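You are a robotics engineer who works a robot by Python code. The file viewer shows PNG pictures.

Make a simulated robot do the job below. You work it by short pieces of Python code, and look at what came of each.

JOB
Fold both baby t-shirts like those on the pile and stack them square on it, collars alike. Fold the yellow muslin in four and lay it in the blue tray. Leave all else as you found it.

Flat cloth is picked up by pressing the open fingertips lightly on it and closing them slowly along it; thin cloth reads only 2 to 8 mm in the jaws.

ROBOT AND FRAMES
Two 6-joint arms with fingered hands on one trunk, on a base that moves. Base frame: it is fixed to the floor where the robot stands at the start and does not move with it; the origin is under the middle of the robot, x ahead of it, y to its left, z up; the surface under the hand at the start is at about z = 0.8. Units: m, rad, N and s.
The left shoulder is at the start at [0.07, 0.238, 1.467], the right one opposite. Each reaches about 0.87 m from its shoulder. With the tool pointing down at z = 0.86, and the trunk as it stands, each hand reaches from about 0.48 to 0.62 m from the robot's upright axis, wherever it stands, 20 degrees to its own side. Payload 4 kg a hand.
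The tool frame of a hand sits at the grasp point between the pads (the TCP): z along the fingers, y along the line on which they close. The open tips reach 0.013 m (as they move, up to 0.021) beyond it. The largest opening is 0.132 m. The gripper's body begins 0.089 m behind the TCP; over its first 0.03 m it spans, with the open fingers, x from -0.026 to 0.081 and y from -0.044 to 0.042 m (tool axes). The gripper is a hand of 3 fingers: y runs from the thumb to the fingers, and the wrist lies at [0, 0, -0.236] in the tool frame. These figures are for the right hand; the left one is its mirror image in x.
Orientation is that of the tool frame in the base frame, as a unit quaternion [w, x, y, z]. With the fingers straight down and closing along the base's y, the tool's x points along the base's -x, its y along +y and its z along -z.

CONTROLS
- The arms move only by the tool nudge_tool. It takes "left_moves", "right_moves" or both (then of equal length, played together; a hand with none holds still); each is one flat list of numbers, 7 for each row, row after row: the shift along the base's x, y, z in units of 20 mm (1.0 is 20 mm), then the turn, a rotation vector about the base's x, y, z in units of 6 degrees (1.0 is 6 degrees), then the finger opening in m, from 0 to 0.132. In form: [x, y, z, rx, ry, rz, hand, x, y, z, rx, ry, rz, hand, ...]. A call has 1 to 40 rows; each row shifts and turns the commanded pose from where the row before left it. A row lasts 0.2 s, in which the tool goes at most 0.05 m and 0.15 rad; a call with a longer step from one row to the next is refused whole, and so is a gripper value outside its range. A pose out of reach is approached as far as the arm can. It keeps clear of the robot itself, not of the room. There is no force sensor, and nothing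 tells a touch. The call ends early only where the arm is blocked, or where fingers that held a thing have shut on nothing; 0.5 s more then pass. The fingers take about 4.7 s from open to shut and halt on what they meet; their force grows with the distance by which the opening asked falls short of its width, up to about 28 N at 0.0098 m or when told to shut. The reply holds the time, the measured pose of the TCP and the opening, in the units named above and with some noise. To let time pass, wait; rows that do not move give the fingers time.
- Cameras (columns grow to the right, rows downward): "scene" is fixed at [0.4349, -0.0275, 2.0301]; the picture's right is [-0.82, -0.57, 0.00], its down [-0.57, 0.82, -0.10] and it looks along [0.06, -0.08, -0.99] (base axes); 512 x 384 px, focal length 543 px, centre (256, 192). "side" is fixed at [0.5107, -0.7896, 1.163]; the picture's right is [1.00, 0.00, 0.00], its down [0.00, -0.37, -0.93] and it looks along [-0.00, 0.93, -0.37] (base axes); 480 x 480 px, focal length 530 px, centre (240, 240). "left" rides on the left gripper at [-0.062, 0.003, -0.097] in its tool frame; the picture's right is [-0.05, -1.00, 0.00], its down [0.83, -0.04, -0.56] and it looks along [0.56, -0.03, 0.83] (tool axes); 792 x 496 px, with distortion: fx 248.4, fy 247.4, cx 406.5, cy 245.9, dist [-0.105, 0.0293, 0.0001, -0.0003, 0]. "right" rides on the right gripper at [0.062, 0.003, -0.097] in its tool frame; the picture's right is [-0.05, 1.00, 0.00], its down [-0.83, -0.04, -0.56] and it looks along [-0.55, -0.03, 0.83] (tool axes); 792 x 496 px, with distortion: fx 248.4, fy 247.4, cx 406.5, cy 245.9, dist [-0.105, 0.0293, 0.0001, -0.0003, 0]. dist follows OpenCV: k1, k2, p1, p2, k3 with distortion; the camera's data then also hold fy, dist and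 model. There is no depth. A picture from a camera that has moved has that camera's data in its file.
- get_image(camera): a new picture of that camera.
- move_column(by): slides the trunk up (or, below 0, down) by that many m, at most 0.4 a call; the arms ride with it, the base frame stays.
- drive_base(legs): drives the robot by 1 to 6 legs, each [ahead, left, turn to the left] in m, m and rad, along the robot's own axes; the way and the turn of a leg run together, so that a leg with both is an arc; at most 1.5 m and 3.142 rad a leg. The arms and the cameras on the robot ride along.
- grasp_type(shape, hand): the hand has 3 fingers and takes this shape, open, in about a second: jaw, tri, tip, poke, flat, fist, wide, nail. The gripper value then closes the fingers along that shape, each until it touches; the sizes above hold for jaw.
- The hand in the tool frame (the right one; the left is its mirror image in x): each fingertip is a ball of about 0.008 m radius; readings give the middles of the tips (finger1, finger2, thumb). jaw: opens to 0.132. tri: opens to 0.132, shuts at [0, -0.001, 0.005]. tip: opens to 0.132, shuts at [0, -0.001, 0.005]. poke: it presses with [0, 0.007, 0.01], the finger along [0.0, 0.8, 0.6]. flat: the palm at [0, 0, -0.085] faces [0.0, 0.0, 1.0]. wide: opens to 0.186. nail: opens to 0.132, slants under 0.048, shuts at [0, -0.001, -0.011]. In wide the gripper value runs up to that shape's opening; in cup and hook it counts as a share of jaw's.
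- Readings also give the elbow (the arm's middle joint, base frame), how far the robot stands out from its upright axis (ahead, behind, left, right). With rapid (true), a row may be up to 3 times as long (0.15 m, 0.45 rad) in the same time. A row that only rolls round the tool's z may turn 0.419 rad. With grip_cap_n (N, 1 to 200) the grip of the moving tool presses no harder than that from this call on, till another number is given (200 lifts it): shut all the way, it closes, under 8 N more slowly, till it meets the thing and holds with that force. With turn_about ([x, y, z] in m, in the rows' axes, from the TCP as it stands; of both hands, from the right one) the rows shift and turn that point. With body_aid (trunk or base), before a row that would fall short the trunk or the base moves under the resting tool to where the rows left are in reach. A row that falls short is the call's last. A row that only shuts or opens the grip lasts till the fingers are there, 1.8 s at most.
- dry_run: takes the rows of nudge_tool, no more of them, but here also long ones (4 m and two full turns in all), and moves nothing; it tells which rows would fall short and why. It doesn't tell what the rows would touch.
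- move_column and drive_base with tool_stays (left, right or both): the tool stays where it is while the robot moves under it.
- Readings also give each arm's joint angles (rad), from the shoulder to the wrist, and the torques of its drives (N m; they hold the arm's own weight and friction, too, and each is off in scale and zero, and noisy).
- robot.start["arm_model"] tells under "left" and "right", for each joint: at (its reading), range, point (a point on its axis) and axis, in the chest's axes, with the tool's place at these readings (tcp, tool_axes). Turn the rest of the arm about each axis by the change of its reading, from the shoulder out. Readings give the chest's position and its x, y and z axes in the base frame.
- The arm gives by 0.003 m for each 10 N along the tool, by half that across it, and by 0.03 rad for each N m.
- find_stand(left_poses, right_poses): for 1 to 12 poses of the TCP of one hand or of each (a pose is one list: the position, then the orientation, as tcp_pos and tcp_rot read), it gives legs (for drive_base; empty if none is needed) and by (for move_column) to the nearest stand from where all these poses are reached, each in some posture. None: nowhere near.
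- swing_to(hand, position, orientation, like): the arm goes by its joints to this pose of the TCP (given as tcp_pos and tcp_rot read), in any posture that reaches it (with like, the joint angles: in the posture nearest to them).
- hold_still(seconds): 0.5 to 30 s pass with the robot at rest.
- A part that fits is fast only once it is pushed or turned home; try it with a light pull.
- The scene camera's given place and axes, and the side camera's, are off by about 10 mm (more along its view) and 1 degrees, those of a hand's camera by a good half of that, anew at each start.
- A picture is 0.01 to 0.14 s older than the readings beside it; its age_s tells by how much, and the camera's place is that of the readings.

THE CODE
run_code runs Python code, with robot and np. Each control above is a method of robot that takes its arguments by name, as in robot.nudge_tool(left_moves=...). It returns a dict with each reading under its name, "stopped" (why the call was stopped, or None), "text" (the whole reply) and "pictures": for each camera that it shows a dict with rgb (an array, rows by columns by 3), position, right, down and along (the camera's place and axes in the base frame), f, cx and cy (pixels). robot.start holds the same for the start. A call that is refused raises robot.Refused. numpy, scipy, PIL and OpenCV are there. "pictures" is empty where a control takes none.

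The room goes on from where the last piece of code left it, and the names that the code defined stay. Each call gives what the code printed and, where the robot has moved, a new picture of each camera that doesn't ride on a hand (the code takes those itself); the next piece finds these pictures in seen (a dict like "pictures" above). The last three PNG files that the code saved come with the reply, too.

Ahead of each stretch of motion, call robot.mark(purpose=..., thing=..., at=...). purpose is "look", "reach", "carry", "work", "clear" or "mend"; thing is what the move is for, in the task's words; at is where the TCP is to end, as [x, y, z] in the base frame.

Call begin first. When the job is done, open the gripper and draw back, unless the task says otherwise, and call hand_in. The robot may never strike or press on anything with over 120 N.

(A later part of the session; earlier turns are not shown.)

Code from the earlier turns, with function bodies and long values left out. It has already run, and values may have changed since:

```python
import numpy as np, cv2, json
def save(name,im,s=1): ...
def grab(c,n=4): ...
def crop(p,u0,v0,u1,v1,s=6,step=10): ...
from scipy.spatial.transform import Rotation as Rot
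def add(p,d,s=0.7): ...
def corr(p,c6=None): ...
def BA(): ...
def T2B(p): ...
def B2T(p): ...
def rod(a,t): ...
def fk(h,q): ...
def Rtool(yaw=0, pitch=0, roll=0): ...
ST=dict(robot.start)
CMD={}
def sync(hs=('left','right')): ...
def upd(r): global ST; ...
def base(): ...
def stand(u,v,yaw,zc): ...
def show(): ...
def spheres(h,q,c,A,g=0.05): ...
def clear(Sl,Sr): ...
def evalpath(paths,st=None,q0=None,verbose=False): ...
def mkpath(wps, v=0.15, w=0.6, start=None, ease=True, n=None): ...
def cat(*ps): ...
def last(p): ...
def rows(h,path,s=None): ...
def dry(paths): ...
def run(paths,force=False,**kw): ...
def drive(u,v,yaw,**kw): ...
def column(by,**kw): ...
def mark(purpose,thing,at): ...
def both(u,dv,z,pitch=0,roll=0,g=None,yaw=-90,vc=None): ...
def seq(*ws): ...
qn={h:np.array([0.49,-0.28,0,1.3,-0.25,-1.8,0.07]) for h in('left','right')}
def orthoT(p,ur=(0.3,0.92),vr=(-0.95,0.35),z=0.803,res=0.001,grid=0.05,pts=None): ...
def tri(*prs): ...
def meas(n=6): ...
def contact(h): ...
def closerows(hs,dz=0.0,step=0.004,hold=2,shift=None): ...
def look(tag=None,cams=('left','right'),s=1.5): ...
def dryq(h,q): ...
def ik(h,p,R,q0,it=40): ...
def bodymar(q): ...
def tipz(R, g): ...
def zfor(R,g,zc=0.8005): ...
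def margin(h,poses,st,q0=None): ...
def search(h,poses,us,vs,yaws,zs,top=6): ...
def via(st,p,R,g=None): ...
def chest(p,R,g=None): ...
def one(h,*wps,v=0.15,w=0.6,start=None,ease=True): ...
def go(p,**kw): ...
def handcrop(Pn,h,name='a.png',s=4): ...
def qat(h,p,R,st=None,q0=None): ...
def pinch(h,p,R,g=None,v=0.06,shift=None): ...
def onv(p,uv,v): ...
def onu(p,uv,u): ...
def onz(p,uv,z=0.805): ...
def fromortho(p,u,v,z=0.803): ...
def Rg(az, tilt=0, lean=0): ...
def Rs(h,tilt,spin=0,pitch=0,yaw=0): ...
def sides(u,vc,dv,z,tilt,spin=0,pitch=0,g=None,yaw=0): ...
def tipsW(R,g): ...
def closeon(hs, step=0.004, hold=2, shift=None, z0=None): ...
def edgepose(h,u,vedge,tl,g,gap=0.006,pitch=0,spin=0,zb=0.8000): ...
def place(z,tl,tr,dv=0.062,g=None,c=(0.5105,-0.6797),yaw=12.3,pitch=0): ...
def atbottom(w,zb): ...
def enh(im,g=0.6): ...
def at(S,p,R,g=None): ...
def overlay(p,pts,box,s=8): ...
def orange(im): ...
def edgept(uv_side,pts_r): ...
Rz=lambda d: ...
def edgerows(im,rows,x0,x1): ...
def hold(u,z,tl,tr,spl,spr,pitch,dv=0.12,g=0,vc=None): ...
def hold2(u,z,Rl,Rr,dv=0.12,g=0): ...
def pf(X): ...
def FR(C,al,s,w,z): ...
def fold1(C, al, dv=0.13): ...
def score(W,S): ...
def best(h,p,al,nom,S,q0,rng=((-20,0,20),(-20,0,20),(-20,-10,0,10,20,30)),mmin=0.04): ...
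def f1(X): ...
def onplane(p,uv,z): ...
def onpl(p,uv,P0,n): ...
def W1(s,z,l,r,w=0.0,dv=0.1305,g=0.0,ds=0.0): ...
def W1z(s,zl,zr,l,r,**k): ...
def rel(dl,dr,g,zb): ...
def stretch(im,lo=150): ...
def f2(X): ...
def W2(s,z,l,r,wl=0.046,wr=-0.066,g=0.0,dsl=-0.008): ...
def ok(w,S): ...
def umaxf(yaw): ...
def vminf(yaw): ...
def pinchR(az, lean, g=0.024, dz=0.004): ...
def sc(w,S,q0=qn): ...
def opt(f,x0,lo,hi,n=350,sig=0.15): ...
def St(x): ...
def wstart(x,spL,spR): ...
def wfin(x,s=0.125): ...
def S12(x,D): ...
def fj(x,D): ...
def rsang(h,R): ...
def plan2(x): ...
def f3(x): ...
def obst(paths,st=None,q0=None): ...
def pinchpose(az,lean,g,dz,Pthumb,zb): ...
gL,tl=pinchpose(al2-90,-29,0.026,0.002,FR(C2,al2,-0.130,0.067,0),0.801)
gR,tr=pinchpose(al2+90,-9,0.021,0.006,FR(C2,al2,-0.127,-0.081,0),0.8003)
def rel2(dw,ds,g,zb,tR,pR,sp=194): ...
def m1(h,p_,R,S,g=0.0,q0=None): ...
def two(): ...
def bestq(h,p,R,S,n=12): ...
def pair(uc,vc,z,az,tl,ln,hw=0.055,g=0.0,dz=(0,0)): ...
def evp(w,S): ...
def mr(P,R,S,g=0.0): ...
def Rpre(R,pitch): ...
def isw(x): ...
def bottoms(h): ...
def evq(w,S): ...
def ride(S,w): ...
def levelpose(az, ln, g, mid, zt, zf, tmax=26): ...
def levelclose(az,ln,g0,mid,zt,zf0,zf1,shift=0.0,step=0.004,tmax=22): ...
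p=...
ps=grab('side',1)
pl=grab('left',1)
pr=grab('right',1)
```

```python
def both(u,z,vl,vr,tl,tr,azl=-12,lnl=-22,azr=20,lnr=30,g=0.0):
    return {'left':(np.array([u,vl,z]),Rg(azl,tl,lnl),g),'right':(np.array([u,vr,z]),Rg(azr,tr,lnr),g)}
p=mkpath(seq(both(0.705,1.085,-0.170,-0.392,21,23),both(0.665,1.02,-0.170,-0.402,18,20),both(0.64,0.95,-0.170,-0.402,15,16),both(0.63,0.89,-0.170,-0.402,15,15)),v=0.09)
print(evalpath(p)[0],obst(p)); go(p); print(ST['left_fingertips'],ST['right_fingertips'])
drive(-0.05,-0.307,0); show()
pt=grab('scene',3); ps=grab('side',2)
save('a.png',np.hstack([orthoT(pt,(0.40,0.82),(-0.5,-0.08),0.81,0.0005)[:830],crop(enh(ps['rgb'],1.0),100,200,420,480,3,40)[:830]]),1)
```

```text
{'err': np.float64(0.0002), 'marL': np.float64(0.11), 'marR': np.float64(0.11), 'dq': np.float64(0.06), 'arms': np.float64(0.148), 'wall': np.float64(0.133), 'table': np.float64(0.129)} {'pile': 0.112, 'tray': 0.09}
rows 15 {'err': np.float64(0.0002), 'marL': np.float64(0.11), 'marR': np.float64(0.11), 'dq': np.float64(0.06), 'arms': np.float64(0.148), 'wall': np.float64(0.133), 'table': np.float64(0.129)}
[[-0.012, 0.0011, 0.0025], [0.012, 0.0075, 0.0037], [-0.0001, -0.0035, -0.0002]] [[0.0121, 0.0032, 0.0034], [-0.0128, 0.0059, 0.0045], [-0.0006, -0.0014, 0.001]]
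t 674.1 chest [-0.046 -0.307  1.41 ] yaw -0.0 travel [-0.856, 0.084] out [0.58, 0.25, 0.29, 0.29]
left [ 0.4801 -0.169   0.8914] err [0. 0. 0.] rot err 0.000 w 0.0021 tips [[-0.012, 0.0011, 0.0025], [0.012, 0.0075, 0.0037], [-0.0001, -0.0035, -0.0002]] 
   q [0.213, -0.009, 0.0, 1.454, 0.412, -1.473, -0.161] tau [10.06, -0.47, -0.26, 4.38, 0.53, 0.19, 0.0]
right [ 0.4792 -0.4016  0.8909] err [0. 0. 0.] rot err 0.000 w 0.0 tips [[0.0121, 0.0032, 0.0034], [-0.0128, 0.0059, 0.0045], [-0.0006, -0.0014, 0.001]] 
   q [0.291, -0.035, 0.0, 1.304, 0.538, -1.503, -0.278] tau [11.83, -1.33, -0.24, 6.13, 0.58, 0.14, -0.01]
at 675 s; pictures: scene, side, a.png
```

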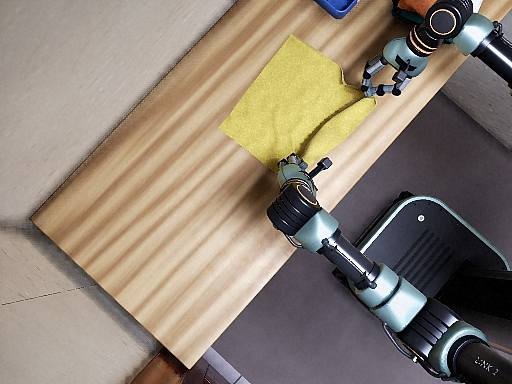

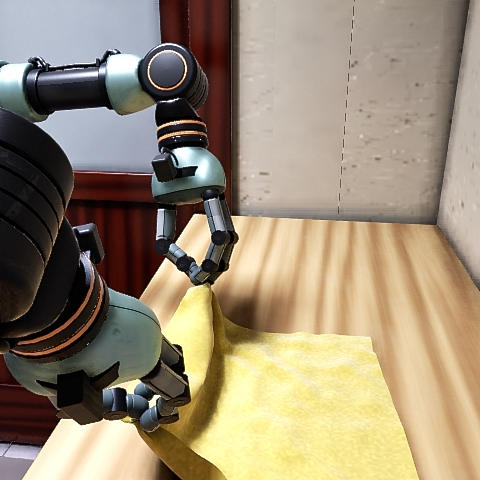

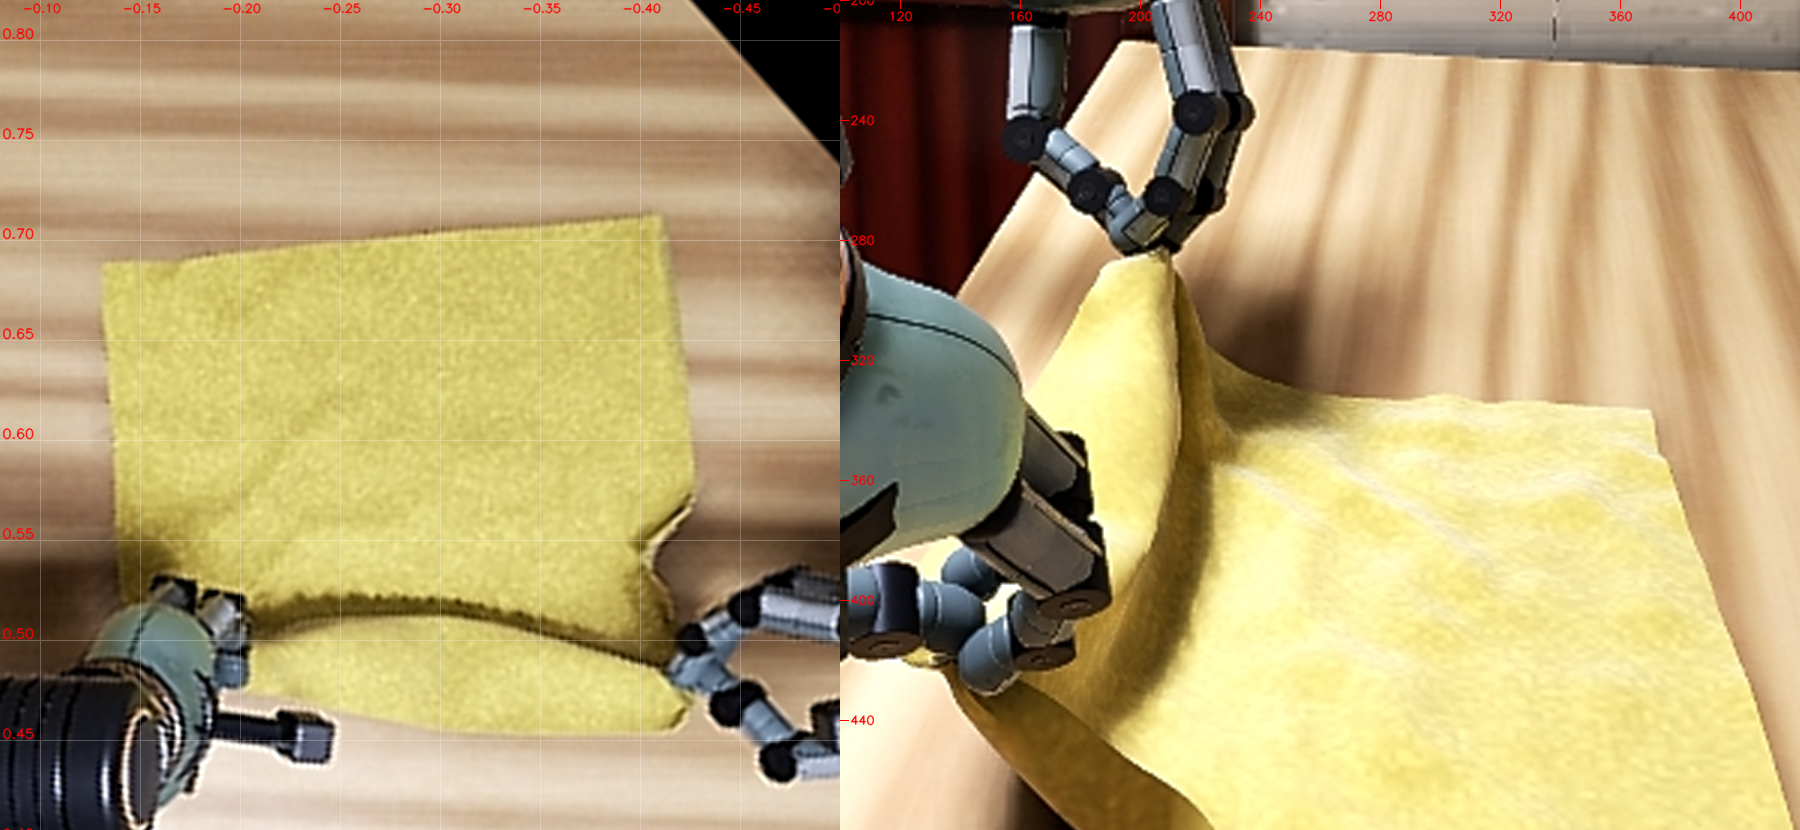

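```python
qc={h:np.array(ST[h+'_joint angles']) for h in('left','right')}
def fpose(PL,PR,z,psi,tl,tr,azl=-5,lnl=-20,azr=15,lnr=30,g=0.0):
    return {'left':(np.array([PL[0],PL[1],z]),Rg(psi+azl,tl,lnl),g),'right':(np.array([PR[0],PR[1],z]),Rg(psi+azr,tr,lnr),g)}
psi=-27; f=np.array([np.cos(np.radians(psi)),np.sin(np.radians(psi))])
PL=np.array([0.532,-0.090]); PR=np.array([0.421,-0.308])
for S in (stand(0.02,-0.04,-22,1.41),stand(0.0,-0.03,-22,1.35),stand(0.0,-0.03,-22,1.30)):
    print(np.round(S[0],2))
    print('  crease',[evq(fpose(PL,PR,0.935,psi,t,t),S) for t in (5,15)])
    print('  end',[evq(fpose(PL+0.12*f,PR+0.12*f,0.825,psi,t,t),S) for t in (15,30)])
l=np.array([-f[1],f[0]]); Mr=np.array([0.416,-0.318]); AC=Mr+0.145*f
for yaw,u0 in ((26,-0.04),(20,-0.05),(30,-0.05)):
    S=stand(u0,-0.585,yaw,1.35)
    wl_,t=pinchpose(22,-32,0.036,0.004,(*(Mr-0.005*f-0.005*l),0),0.8003); wr_,t=pinchpose(psi+90,22,0.036,0.004,(*(AC-0.012*f-0.008*l),0),0.8003)
    qc=qn; print(yaw,evq({'left':wl_,'right':wr_},S),evalpath({'left':[wl_],'right':[wr_]},S,qn)[0]['wall'])
```

```text
[ 0.02 -0.04  1.41]
  crease [{'L': 0.1, 'R': 0.06, 'err': 0.0001, 'arms': 0.169, 'pile': 0.242, 'tray': 0.281}, {'L': 0.07, 'R': 0.02, 'err': 0.0001, 'arms': 0.173, 'pile': 0.249, 'tray': 0.287}]
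  end [{'L': 0.22, 'R': 0.22, 'err': 0.0001, 'arms': 0.173, 'pile': 0.129, 'tray': 0.147}, {'L': 0.14, 'R': 0.14, 'err': 0.0001, 'arms': 0.173, 'pile': 0.146, 'tray': 0.157}]
[ 0.   -0.03  1.35]
  crease [{'L': 0.08, 'R': 0.09, 'err': 0.0, 'arms': 0.169, 'pile': 0.242, 'tray': 0.281}, {'L': 0.1, 'R': 0.06, 'err': 0.0, 'arms': 0.173, 'pile': 0.249, 'tray': 0.287}]
  end [{'L': 0.22, 'R': 0.23, 'err': 0.0001, 'arms': 0.173, 'pile': 0.128, 'tray': 0.147}, {'L': 0.14, 'R': 0.15, 'err': 0.0, 'arms': 0.173, 'pile': 0.145, 'tray': 0.157}]
[ 0.   -0.03  1.3 ]
  crease [{'L': 0.0, 'R': 0.0, 'err': 0.0182, 'arms': 0.168, 'pile': 0.241, 'tray': 0.28}, {'L': 0.09, 'R': 0.07, 'err': 0.0001, 'arms': 0.173, 'pile': 0.249, 'tray': 0.287}]
  end [{'L': 0.21, 'R': 0.22, 'err': 0.0, 'arms': 0.173, 'pile': 0.127, 'tray': 0.147}, {'L': 0.13, 'R': 0.14, 'err': 0.0, 'arms': 0.173, 'pile': 0.144, 'tray': 0.157}]
26 {'L': -0.02, 'R': -0.32, 'err': 0.0215, 'arms': 0.07, 'pile': 0.125, 'tray': 0.098} 0.083
20 {'L': 0.08, 'R': 0.09, 'err': 0.0472, 'arms': 0.07, 'pile': 0.119, 'tray': 0.105} 0.066
30 {'L': -0.06, 'R': -0.23, 'err': 0.0135, 'arms': 0.071, 'pile': 0.127, 'tray': 0.099} 0.095
at 675 s; pictures: none, as the robot has not moved
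```

```python
for nm,x in (('gL',gL),('gR',gR)):
    R=x[1]; y=R[:,1]; az_=np.degrees(np.arctan2(y[1],y[0])); print(nm,'az~',round(az_),'z axis',np.round(R[:,2],2))
for yaw,u0,v0,zc in ((20,-0.03,-0.56,1.35),(20,-0.02,-0.53,1.30),(26,-0.02,-0.57,1.30)):
    S=stand(u0,v0,yaw,zc); print(yaw,u0,v0,zc)
    o=[]
    for az_,ln in ((63,8),(63,15),(45,15),(45,25),(75,0)):
        wr_,t=pinchpose(az_,ln,0.036,0.004,(*(AC-0.012*f-0.008*l),0),0.8003); o.append((az_,ln,mr(wr_[0],wr_[1],S)))
    print('  R',o); o=[]
    for az_,ln in ((22,-32),(10,-32),(22,-40),(0,-30)):
        wl_,t=pinchpose(az_,ln,0.036,0.004,(*(Mr-0.005*f-0.005*l),0),0.8003); c,A=S; q,e,m=ik('left',A.T@(wl_[0]-c),A.T@wl_[1],qn['left'],it=100); o.append((az_,ln,round(float(min(m,q[3]-0.35)-10*e),2)))
    print('  L',o)
```

```text
gL az~ -24 z axis [-0.04 -0.52 -0.85]
gR az~ 152 z axis [-0.13  0.25 -0.96]
20 -0.03 -0.56 1.35
  R [(63, 8, -0.24), (63, 15, -0.38), (45, 15, 0.06), (45, 25, -0.03), (75, 0, -0.04)]
  L [(22, -32, -0.0), (10, -32, 0.05), (22, -40, 0.05), (0, -30, 0.06)]
20 -0.02 -0.53 1.3
  R [(63, 8, -0.04), (63, 15, 0.03), (45, 15, 0.01), (45, 25, 0.09), (75, 0, -0.12)]
  L [(22, -32, -0.13), (10, -32, -0.06), (22, -40, -0.06), (0, -30, -0.05)]
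26 -0.02 -0.57 1.3
  R [(63, 8, 0.01), (63, 15, 0.08), (45, 15, 0.05), (45, 25, 0.13), (75, 0, -0.07)]
  L [(22, -32, -0.09), (10, -32, -0.04), (22, -40, -0.03), (0, -30, -0.03)]
at 675 s; pictures: none, as the robot has not moved
```

```python
mark('work','yellow muslin',(0.476,-0.20,0.935))
w1_={'left':(np.array([0.485,-0.166,0.925]),Rg(-10,12,-21),0.0),'right':(np.array([0.465,-0.409,0.925]),Rg(14,12,30),0.0)}
p=mkpath(seq(w1_),v=0.06); go(p); print(ST['left_fingertips'],ST['right_fingertips'])
S3=stand(0.01,-0.045,-22,1.41); c,A=base()
print({h:np.round(ride(S3,CMD[h])[0],3) for h in CMD})
drive(0.01,-0.045,-22); show()
pt=grab('scene',3); ps=grab('side',2)
save('a.png',np.hstack([orthoT(pt,(0.37,0.79),(-0.45,-0.0),0.805,0.0005)[:830],crop(enh(ps['rgb'],1.0),60,200,380,480,3,40)[:830]]),1)
```

```text
rows 5 {'err': np.float64(0.0002), 'marL': np.float64(0.12), 'marR': np.float64(0.11), 'dq': np.float64(0.05), 'arms': np.float64(0.171), 'wall': np.float64(0.306), 'table': np.float64(0.135)}
[[-0.012, 0.0011, 0.0025], [0.012, 0.0075, 0.0037], [-0.0001, -0.0035, -0.0002]] [[0.0121, 0.0032, 0.0034], [-0.0128, 0.0059, 0.0045], [-0.0006, -0.0014, 0.001]]
{'left': array([ 0.558, -0.114,  0.926]), 'right': array([ 0.449, -0.332,  0.926])}
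t 678.6 chest [ 0.015 -0.04   1.41 ] yaw -22.0 travel [-0.856, 0.084] out [0.58, 0.25, 0.3, 0.29]
left [ 0.5595 -0.1082  0.9245] err [0. 0. 0.] rot err 0.000 w 0.0019 tips [[-0.012, 0.0011, 0.0025], [0.012, 0.0075, 0.0037], [0.0005, -0.0025, -0.0001]] 
   q [0.267, -0.017, 0.0, 1.504, 0.377, -1.613, -0.089] tau [11.05, -0.07, -0.27, 4.34, 0.5, 0.06, 0.01]
right [ 0.4505 -0.3256  0.9245] err [0. 0. 0.] rot err 0.000 w 0.0 tips [[0.0121, 0.0032, 0.0034], [-0.012, 0.0046, 0.0032], [-0.0006, -0.0014, 0.001]] 
   q [0.241, -0.033, 0.0, 1.487, 0.522, -1.618, -0.129] tau [10.97, -1.49, -0.31, 6.38, 0.44, 0.03, 0.06]
at 679 s; pictures: scene, side, a.png
```

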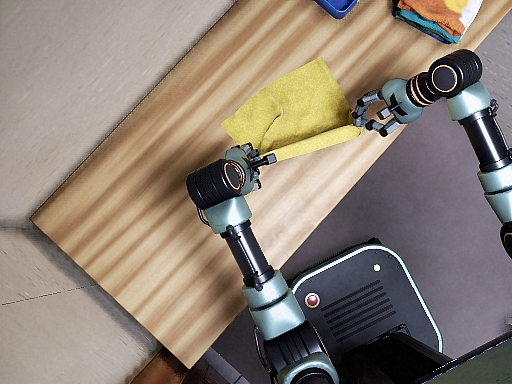

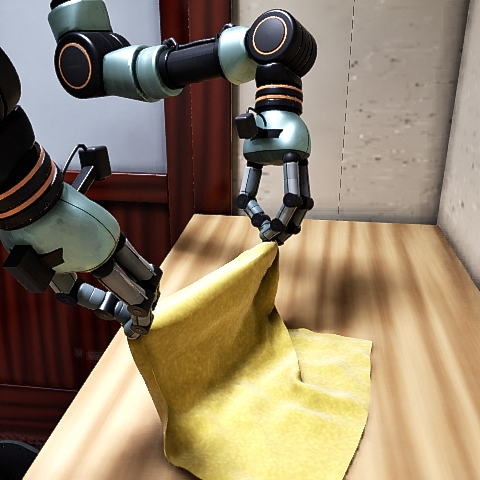

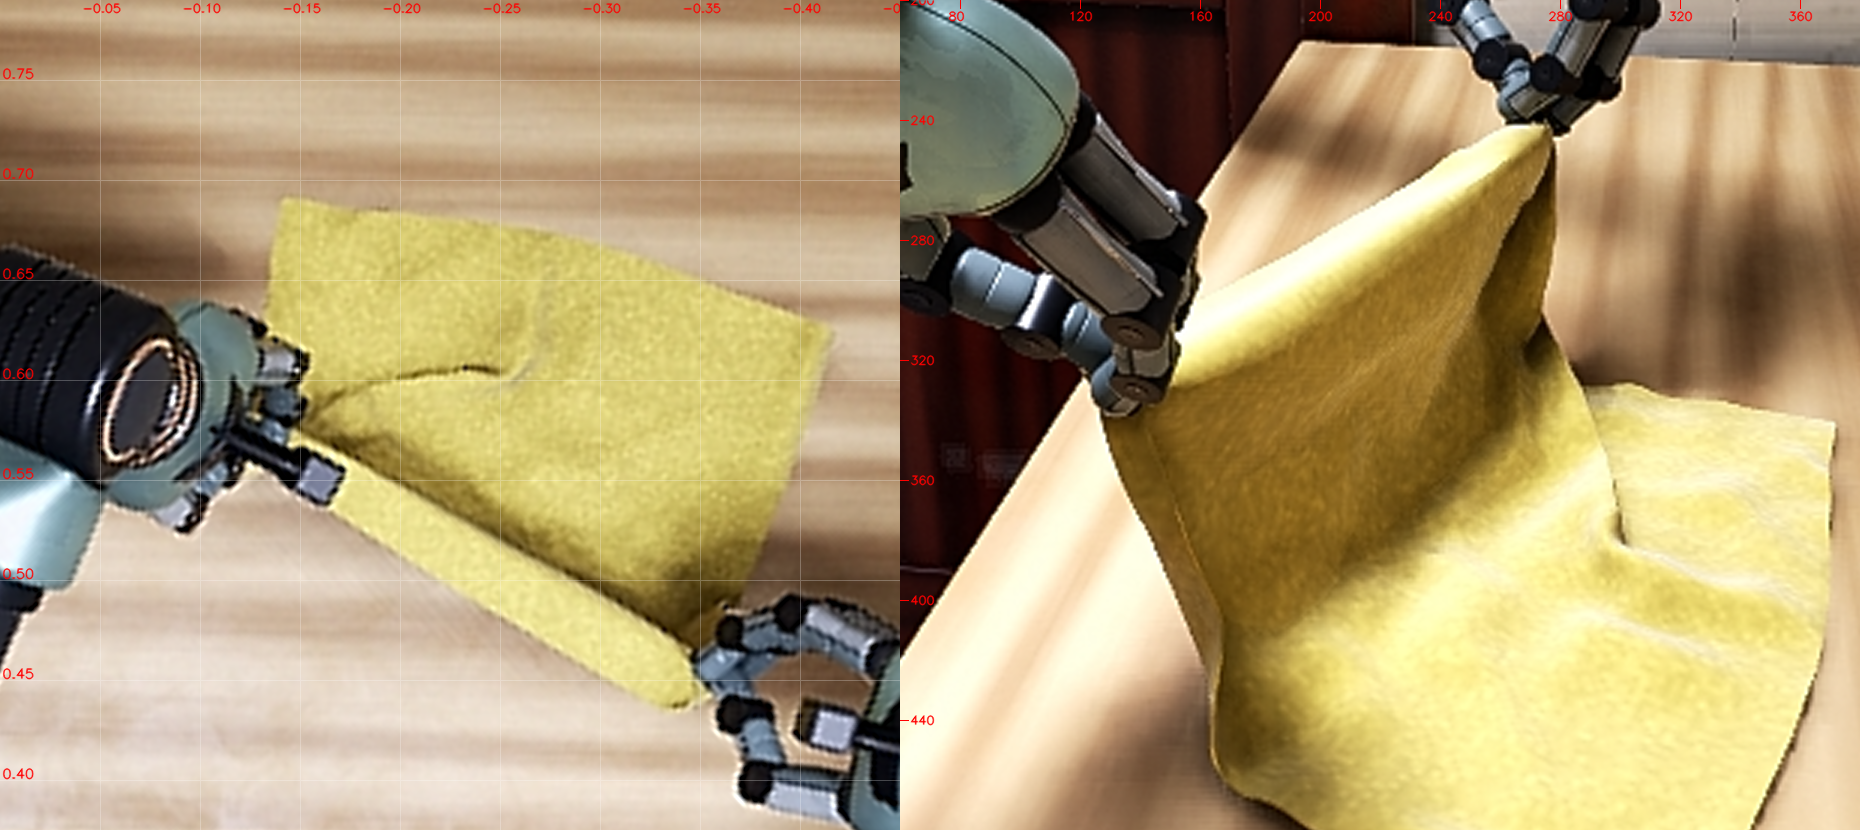

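```python
w1_={'left':(np.array([0.520,-0.092,0.94]),Rg(-32,12,-21),0.0),'right':(np.array([0.412,-0.304,0.938]),Rg(-10,12,31),0.0)}
p=mkpath(seq(w1_),v=0.05); print(evalpath(p)[0]); go(p); print(ST['left_fingertips'],ST['right_fingertips'])
pt=grab('scene',3); ps=grab('side',2)
save('a.png',np.hstack([orthoT(pt,(0.37,0.79),(-0.45,-0.0),0.803,0.0005)[:830],crop(enh(ps['rgb'],1.0),60,200,380,480,3,40)[:830]]),1)
```

```text
{'err': np.float64(0.0001), 'marL': np.float64(0.08), 'marR': np.float64(0.04), 'dq': np.float64(0.05), 'arms': np.float64(0.17), 'wall': np.float64(0.109), 'table': np.float64(0.166)}
rows 6 {'err': np.float64(0.0001), 'marL': np.float64(0.08), 'marR': np.float64(0.04), 'dq': np.float64(0.05), 'arms': np.float64(0.17), 'wall': np.float64(0.109), 'table': np.float64(0.166)}
[[-0.012, 0.0011, 0.0025], [0.012, 0.0075, 0.0037], [0.0005, -0.0025, -0.0001]] [[0.0121, 0.0032, 0.0034], [-0.012, 0.0046, 0.0032], [-0.0006, -0.0014, 0.001]]
at 680 s; pictures: scene, side, a.png
```

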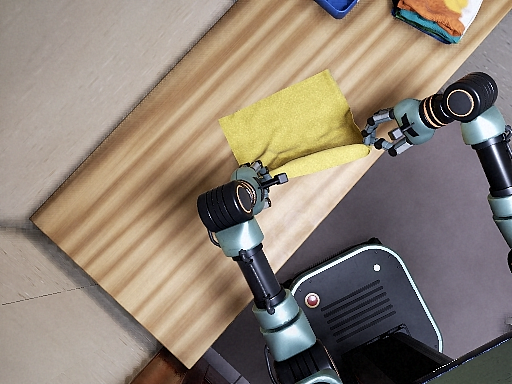

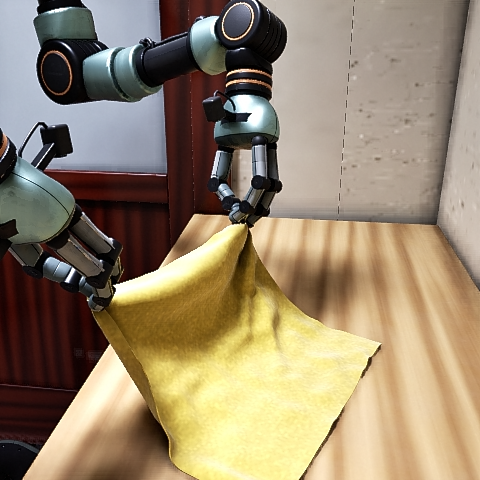

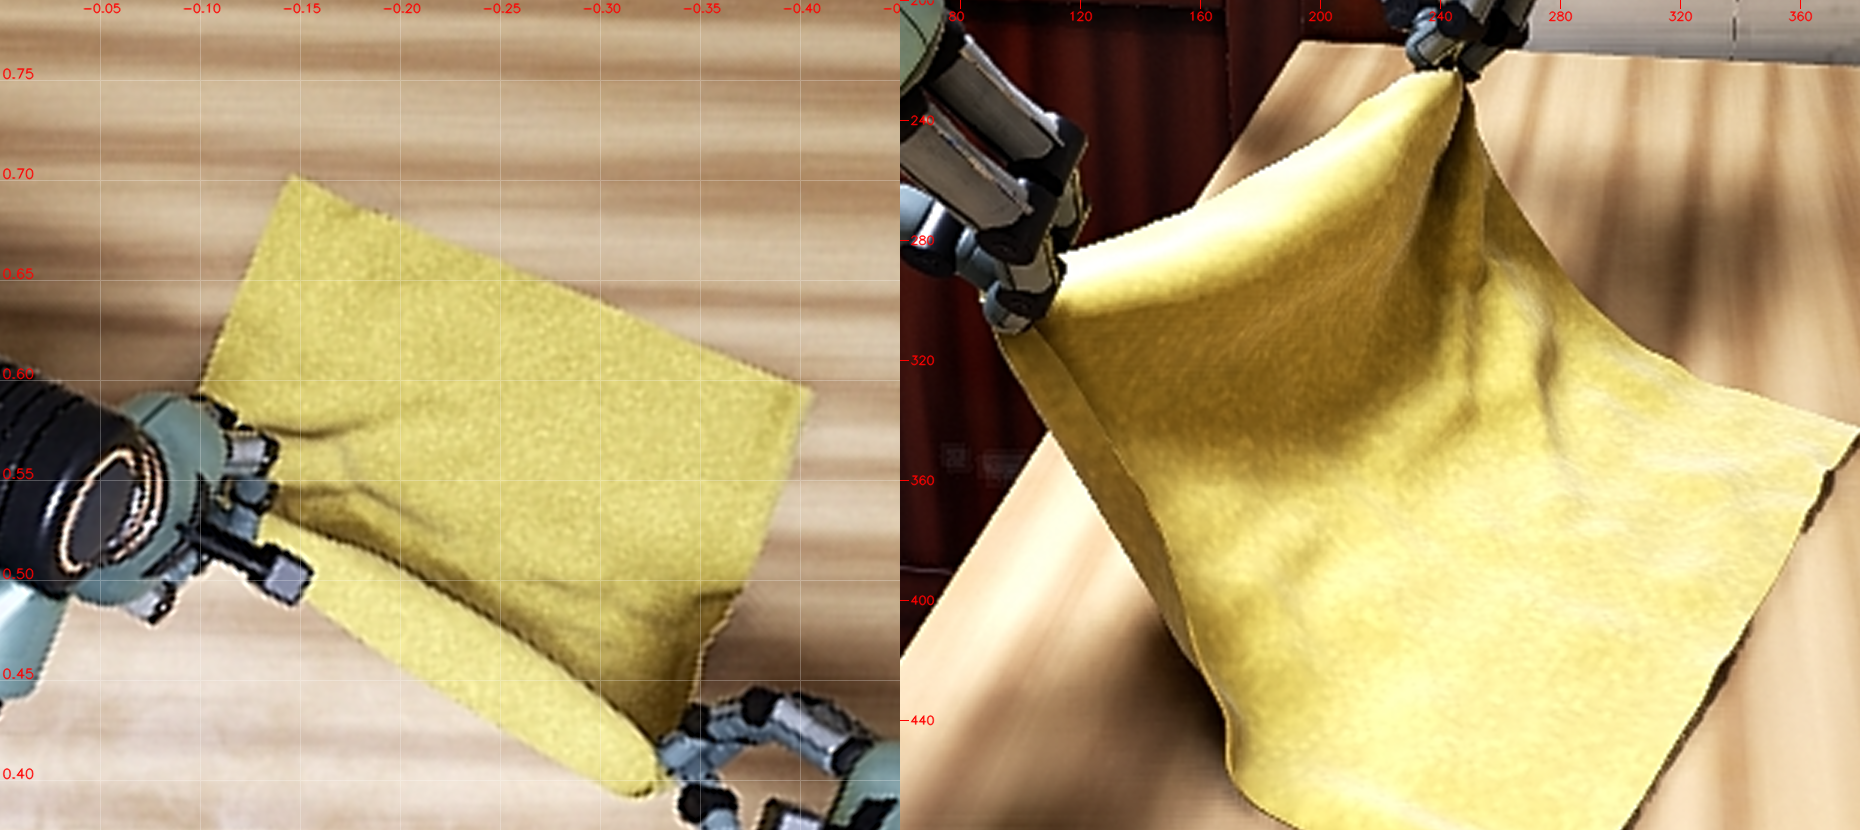

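```python
D_=np.array([0.702,-0.146]); C_=np.array([0.594,-0.406]); l=(D_-C_)/np.linalg.norm(D_-C_); f=np.array([l[1],-l[0]]); psi=np.degrees(np.arctan2(f[1],f[0])); print(psi)
def fw(sl,zl,sr,zr,tl,ll=-0.020,lr=0.022,g=0.0):
    a=D_-sl*f+ll*l; b=C_-sr*f+lr*l
    return {'left':(np.array([*a,zl]),Rg(psi-8,tl,-21),g),'right':(np.array([*b,zr]),Rg(psi+12,tl,31),g)}
mark('work','yellow muslin',(0.626,-0.266,0.828))
p=mkpath(seq(fw(0.148,0.931,0.148,0.942,14),fw(0.10,0.888,0.095,0.895,18),fw(0.06,0.851,0.052,0.853,24),fw(0.034,0.831,0.022,0.831,28)),v=0.07)
print(evalpath(p)[0],obst(p)); go(p); print(ST['left_fingertips'],ST['right_fingertips'])
pt=grab('scene',3); ps=grab('side',2); pl=grab('left',3); pr=grab('right',3)
save('a.png',np.hstack([orthoT(pt,(0.40,0.75),(-0.45,-0.05),0.806,0.00042)[:830],crop(enh(ps['rgb'],1.0),100,240,400,480,3.46,40)[:830]]),1)
save('b.png',np.vstack([pl['rgb'],pr['rgb']]),1.5)
```

```text
-22.55724663470565
{'err': np.float64(0.001), 'marL': np.float64(0.09), 'marR': np.float64(0.05), 'dq': np.float64(0.23), 'arms': np.float64(0.17), 'wall': np.float64(0.11), 'table': np.float64(0.064)} {'pile': 0.123, 'tray': 0.109}
rows 18 {'err': np.float64(0.001), 'marL': np.float64(0.09), 'marR': np.float64(0.05), 'dq': np.float64(0.23), 'arms': np.float64(0.17), 'wall': np.float64(0.11), 'table': np.float64(0.064)}
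[[-0.012, 0.0011, 0.0025], [0.012, 0.0075, 0.0037], [0.0005, -0.0025, -0.0001]] [[0.0121, 0.0032, 0.0034], [-0.012, 0.0046, 0.0032], [-0.0006, -0.0014, 0.001]]
at 685 s; pictures: scene, side, a.png, b.png
```

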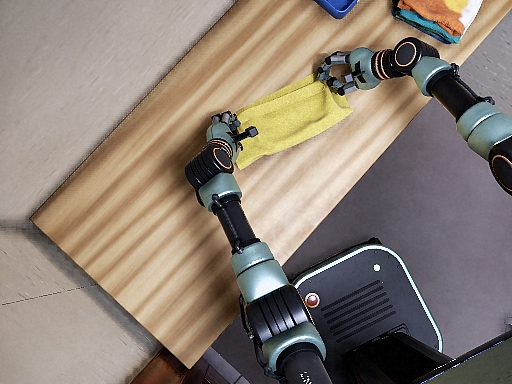

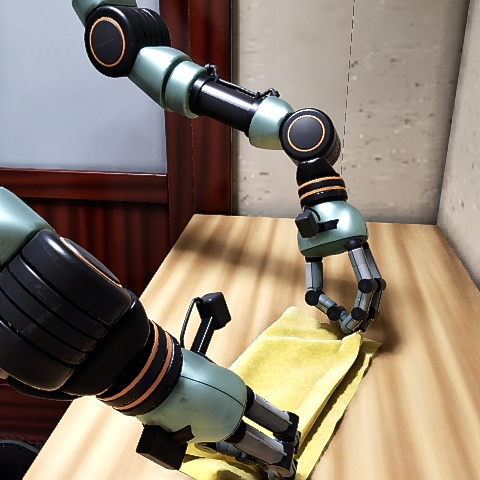

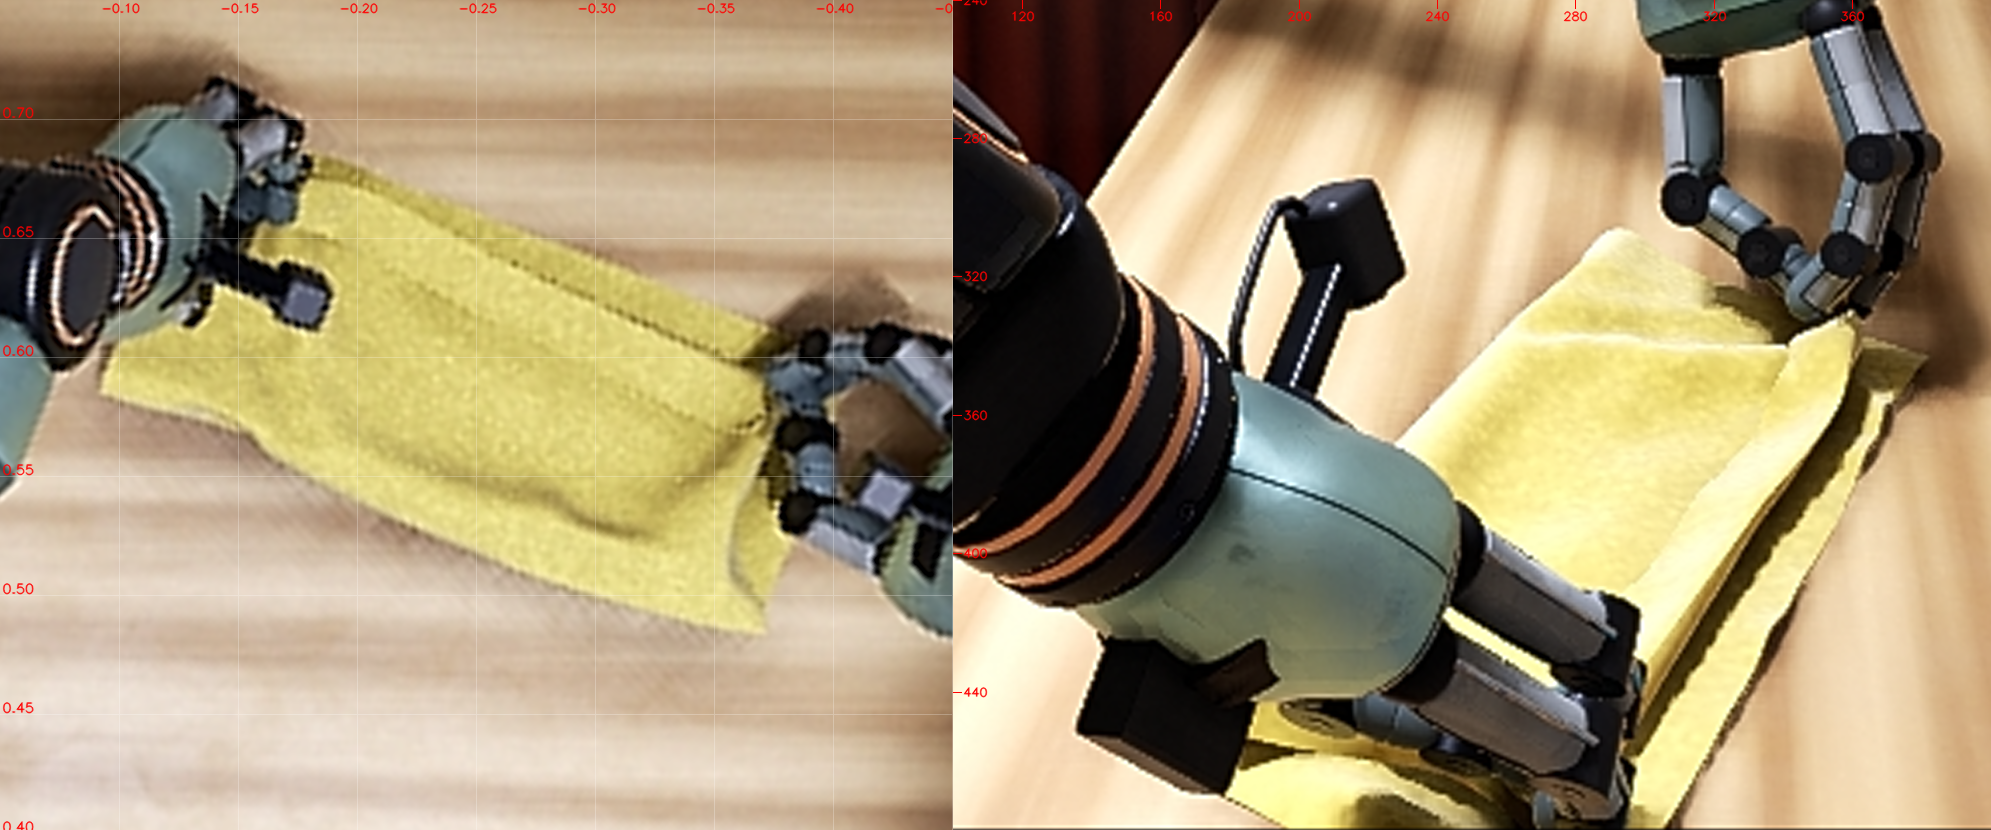

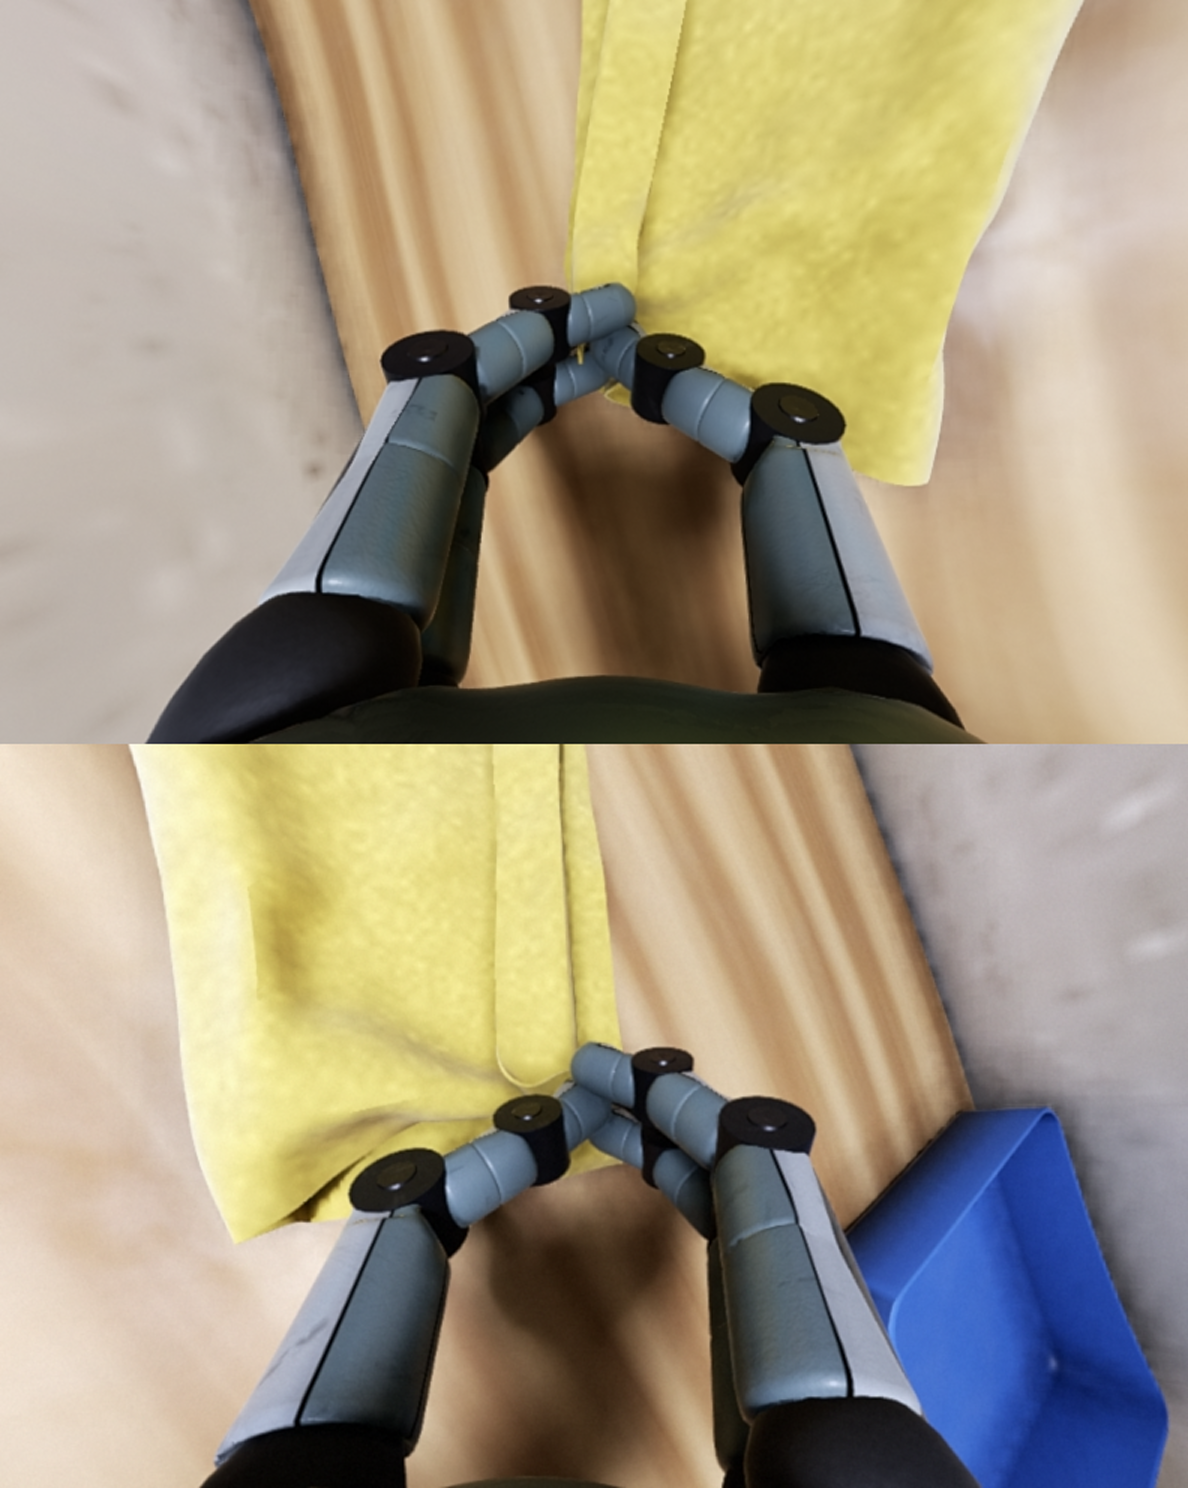

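```python
def sl_(P): P=np.array(P[:2]); return (round(float((C_-P)@f),4),round(float((P-C_)@l),4))
k=1.5
for nm,uv,z in (('R crease end',(236,1243),0.808),('crease',(185,1040),0.81),('crease',(160,860),0.81),('crease',(130,746),0.81),('far edge',(621,1040),0.803),('far edge',(590,770),0.803),('side edge',(575,1174),0.803),('flap fold',(575,1000),0.825),('flap edge',(497,1000),0.825),('flap fold',(562,770),0.82),('flap edge',(494,770),0.82)):
    print(nm,sl_(onz(pr,(uv[0]/k,(uv[1]-744)/k),z)))
for nm,uv,z in (('L crease end',(928,484),0.815),('crease',(965,280),0.81),('crease',(1080,5),0.81),('far edge',(566,280),0.803),('far edge',(583,5),0.803),('flap fold',(580,200),0.82),('flap edge',(652,200),0.82),('flap fold',(602,5),0.815),('flap edge',(684,5),0.815)):
    print(nm,sl_(onz(pl,(uv[0]/k,uv[1]/k),z)))
save('a.png',crop(enh(grab('right',6)['rgb'],1.1),130,150,450,360,5,20),1)
```

```text
R crease end (0.1227, -0.0078)
crease (0.1282, 0.05)
crease (0.1288, 0.0987)
crease (0.1294, 0.1262)
far edge (-0.0043, 0.0469)
far edge (-0.0032, 0.1655)
side edge (0.0199, -0.0031)
flap fold (0.0203, 0.0557)
flap edge (0.0447, 0.0555)
flap fold (0.0154, 0.144)
flap edge (0.0396, 0.1379)
L crease end (0.1275, 0.2865)
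crease (0.1251, 0.23)
crease (0.1295, 0.1708)
far edge (-0.0014, 0.24)
far edge (-0.0038, 0.1355)
flap fold (0.0122, 0.2134)
flap edge (0.0379, 0.2137)
flap fold (0.0113, 0.1471)
flap edge (0.0401, 0.153)
at 685 s; pictures: a.png
```

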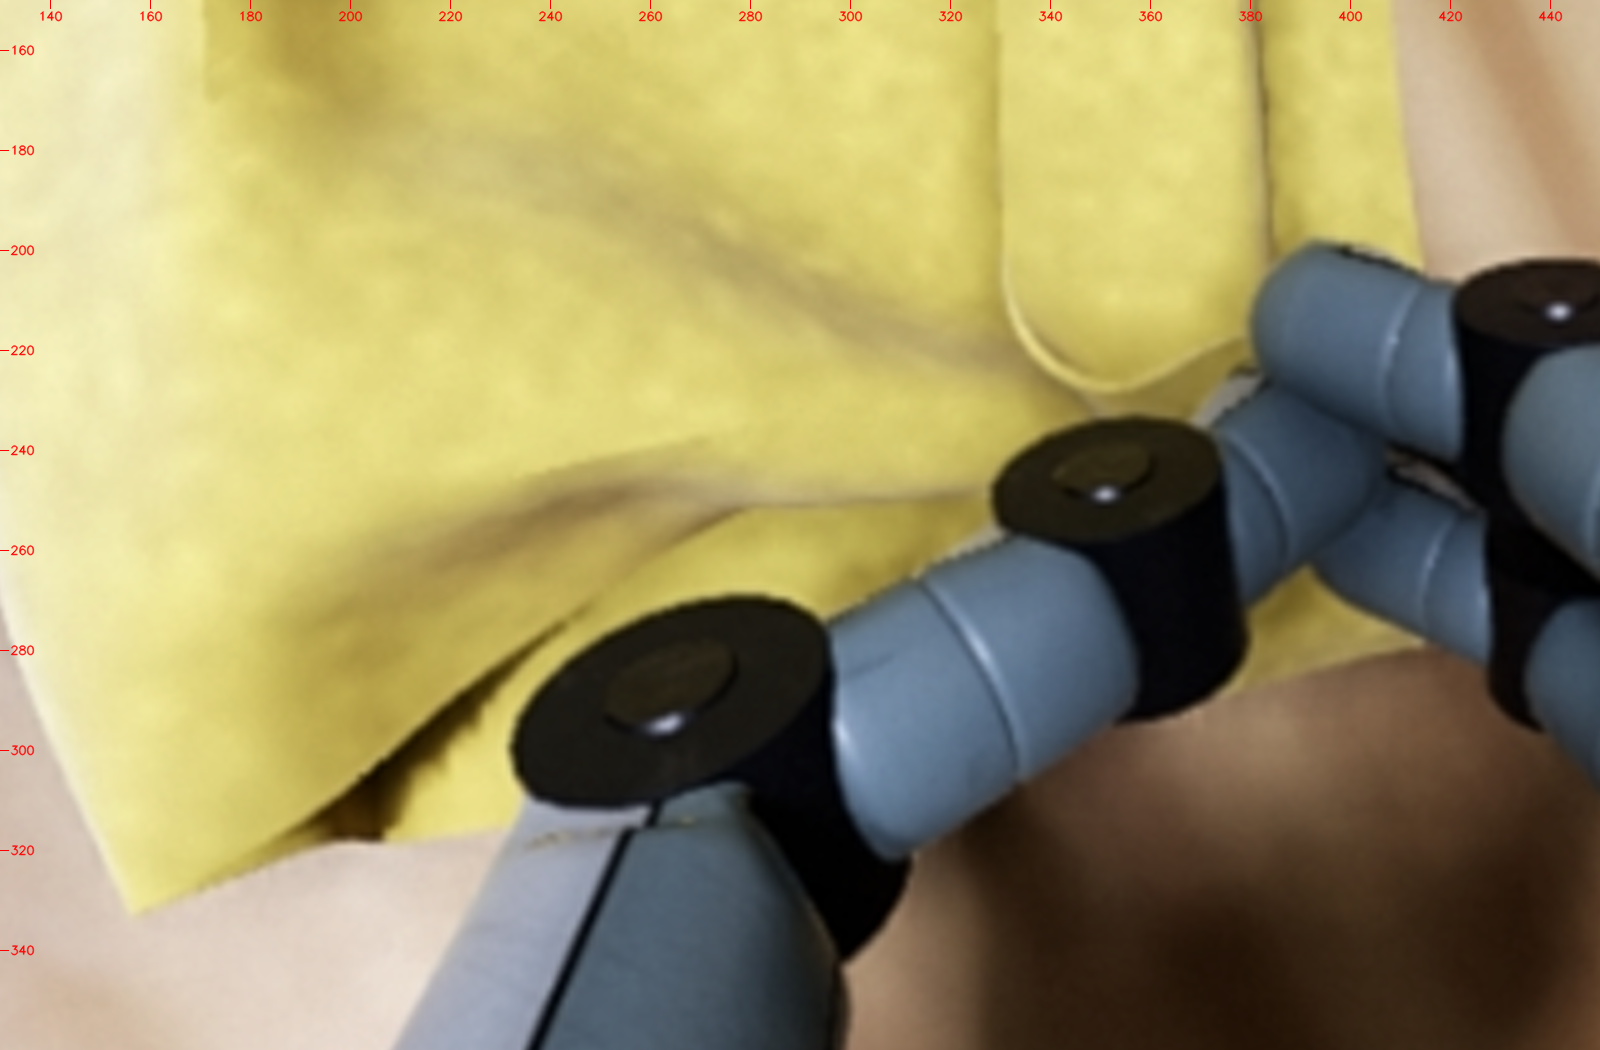

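```python
def fw(sl,zl,sr,zr,tl,ll=-0.020,lr=0.022,g=0.0,sp=0,tr=None,lnr=31):
    a=D_-sl*f+ll*l; b=C_-sr*f+lr*l
    return {'left':(np.array([*a,zl]),Rg(psi-8,tl,-21),g),'right':(np.array([*b,zr]),Rg(psi+12,tl if tr is None else tr,lnr)@Rz(sp),g)}
print(np.round(Rz(90),2))
mark('mend','yellow muslin',(0.51,-0.22,0.92))
p=mkpath(seq(fw(0.06,0.851,0.052,0.853,24),fw(0.10,0.888,0.095,0.897,18,sp=25,lr=0.021),fw(0.135,0.914,0.135,0.927,15,sp=80,lr=0.016,lnr=27),fw(0.156,0.916,0.156,0.928,13,sp=140,lr=0.008,lnr=25)),v=0.08,w=0.7)
r,q=evalpath(p); print(r,obst(p),np.round(q['right'],2)); print(dry(p)[:300])
R=last(p)['right'][1]; print('az',np.degrees(np.arctan2(R[1,1],R[0,1])))
p2=mkpath(seq(fw(0.10,0.869,0.10,0.879,18,sp=140,lr=0.006,lnr=25),fw(0.052,0.828,0.042,0.828,22,sp=140,lr=0.006,lnr=25)),v=0.07,start=last(p))
print(evalpath(p2,None,q)[0],obst(p2,None,q))
```

```text
[[ 0. -1.  0.]
 [ 1.  0.  0.]
 [ 0.  0.  1.]]
{'err': np.float64(0.0001), 'marL': np.float64(0.11), 'marR': np.float64(0.07), 'dq': np.float64(0.2), 'arms': np.float64(0.172), 'wall': np.float64(0.111), 'table': np.float64(0.068)} {'pile': 0.125, 'tray': 0.113} [ 0.23 -0.05  0.    1.53  0.41 -1.6   2.35]
every row is in reach
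left fingertips at the last pose, as now bent (base frame): [[0.527, -0.179, 0.918], [0.545, -0.165, 0.909], [0.531, -0.168, 0.915]]
right fingertips at the last pose, as now bent (base frame): [[0.413, -0.401, 0.921], [0.402, -0.379, 0.924], [0.412, -0.389, 0.927]]
az -156.2274044847867
{'err': np.float64(0.0001), 'marL': np.float64(0.11), 'marR': np.float64(0.08), 'dq': np.float64(0.14), 'arms': np.float64(0.21), 'wall': np.float64(0.111), 'table': np.float64(0.068)} {'pile': 0.092, 'tray': 0.102}
at 685 s; pictures: scene, side
```

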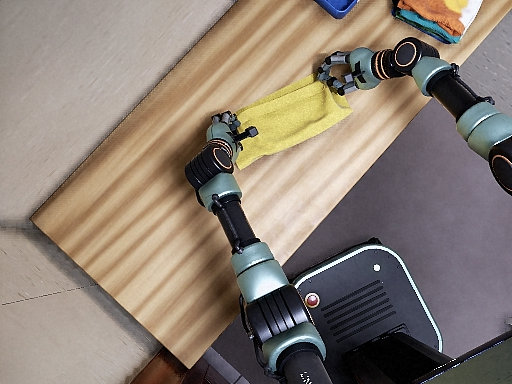

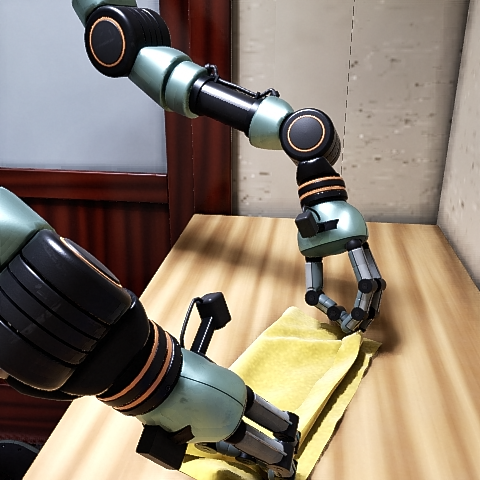

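```python
n=len(p['right']); 
sp=[np.degrees(Rot.from_matrix(x[1]@CMD['right'][1].T).magnitude()) for x in p['right']]; i=int(np.searchsorted(sp,85)); print(n,i)
pa={h:p[h][:i] for h in p}; pb={h:p[h][i:] for h in p}
go(pa); print(ST['left_fingertips'],ST['right_fingertips'])
ps=grab('side',2); pr=grab('right',3)
save('a.png',np.hstack([crop(enh(ps['rgb'],0.9),60,220,340,480,3.3,40)[:850],crop(enh(pr['rgb'],1.1),220,60,600,400,2.5,40)[:850]]),1)
```

```text
22 14
rows 14 {'err': np.float64(0.0001), 'marL': np.float64(0.12), 'marR': np.float64(0.09), 'dq': np.float64(0.2), 'arms': np.float64(0.172), 'wall': np.float64(0.111), 'table': np.float64(0.068)}
[[-0.012, 0.0011, 0.0025], [0.012, 0.0075, 0.0037], [0.0005, -0.0025, -0.0001]] [[0.0121, 0.0032, 0.0034], [-0.012, 0.0046, 0.0032], [-0.0001, -0.0027, 0.001]]
at 689 s; pictures: scene, side, a.png
```

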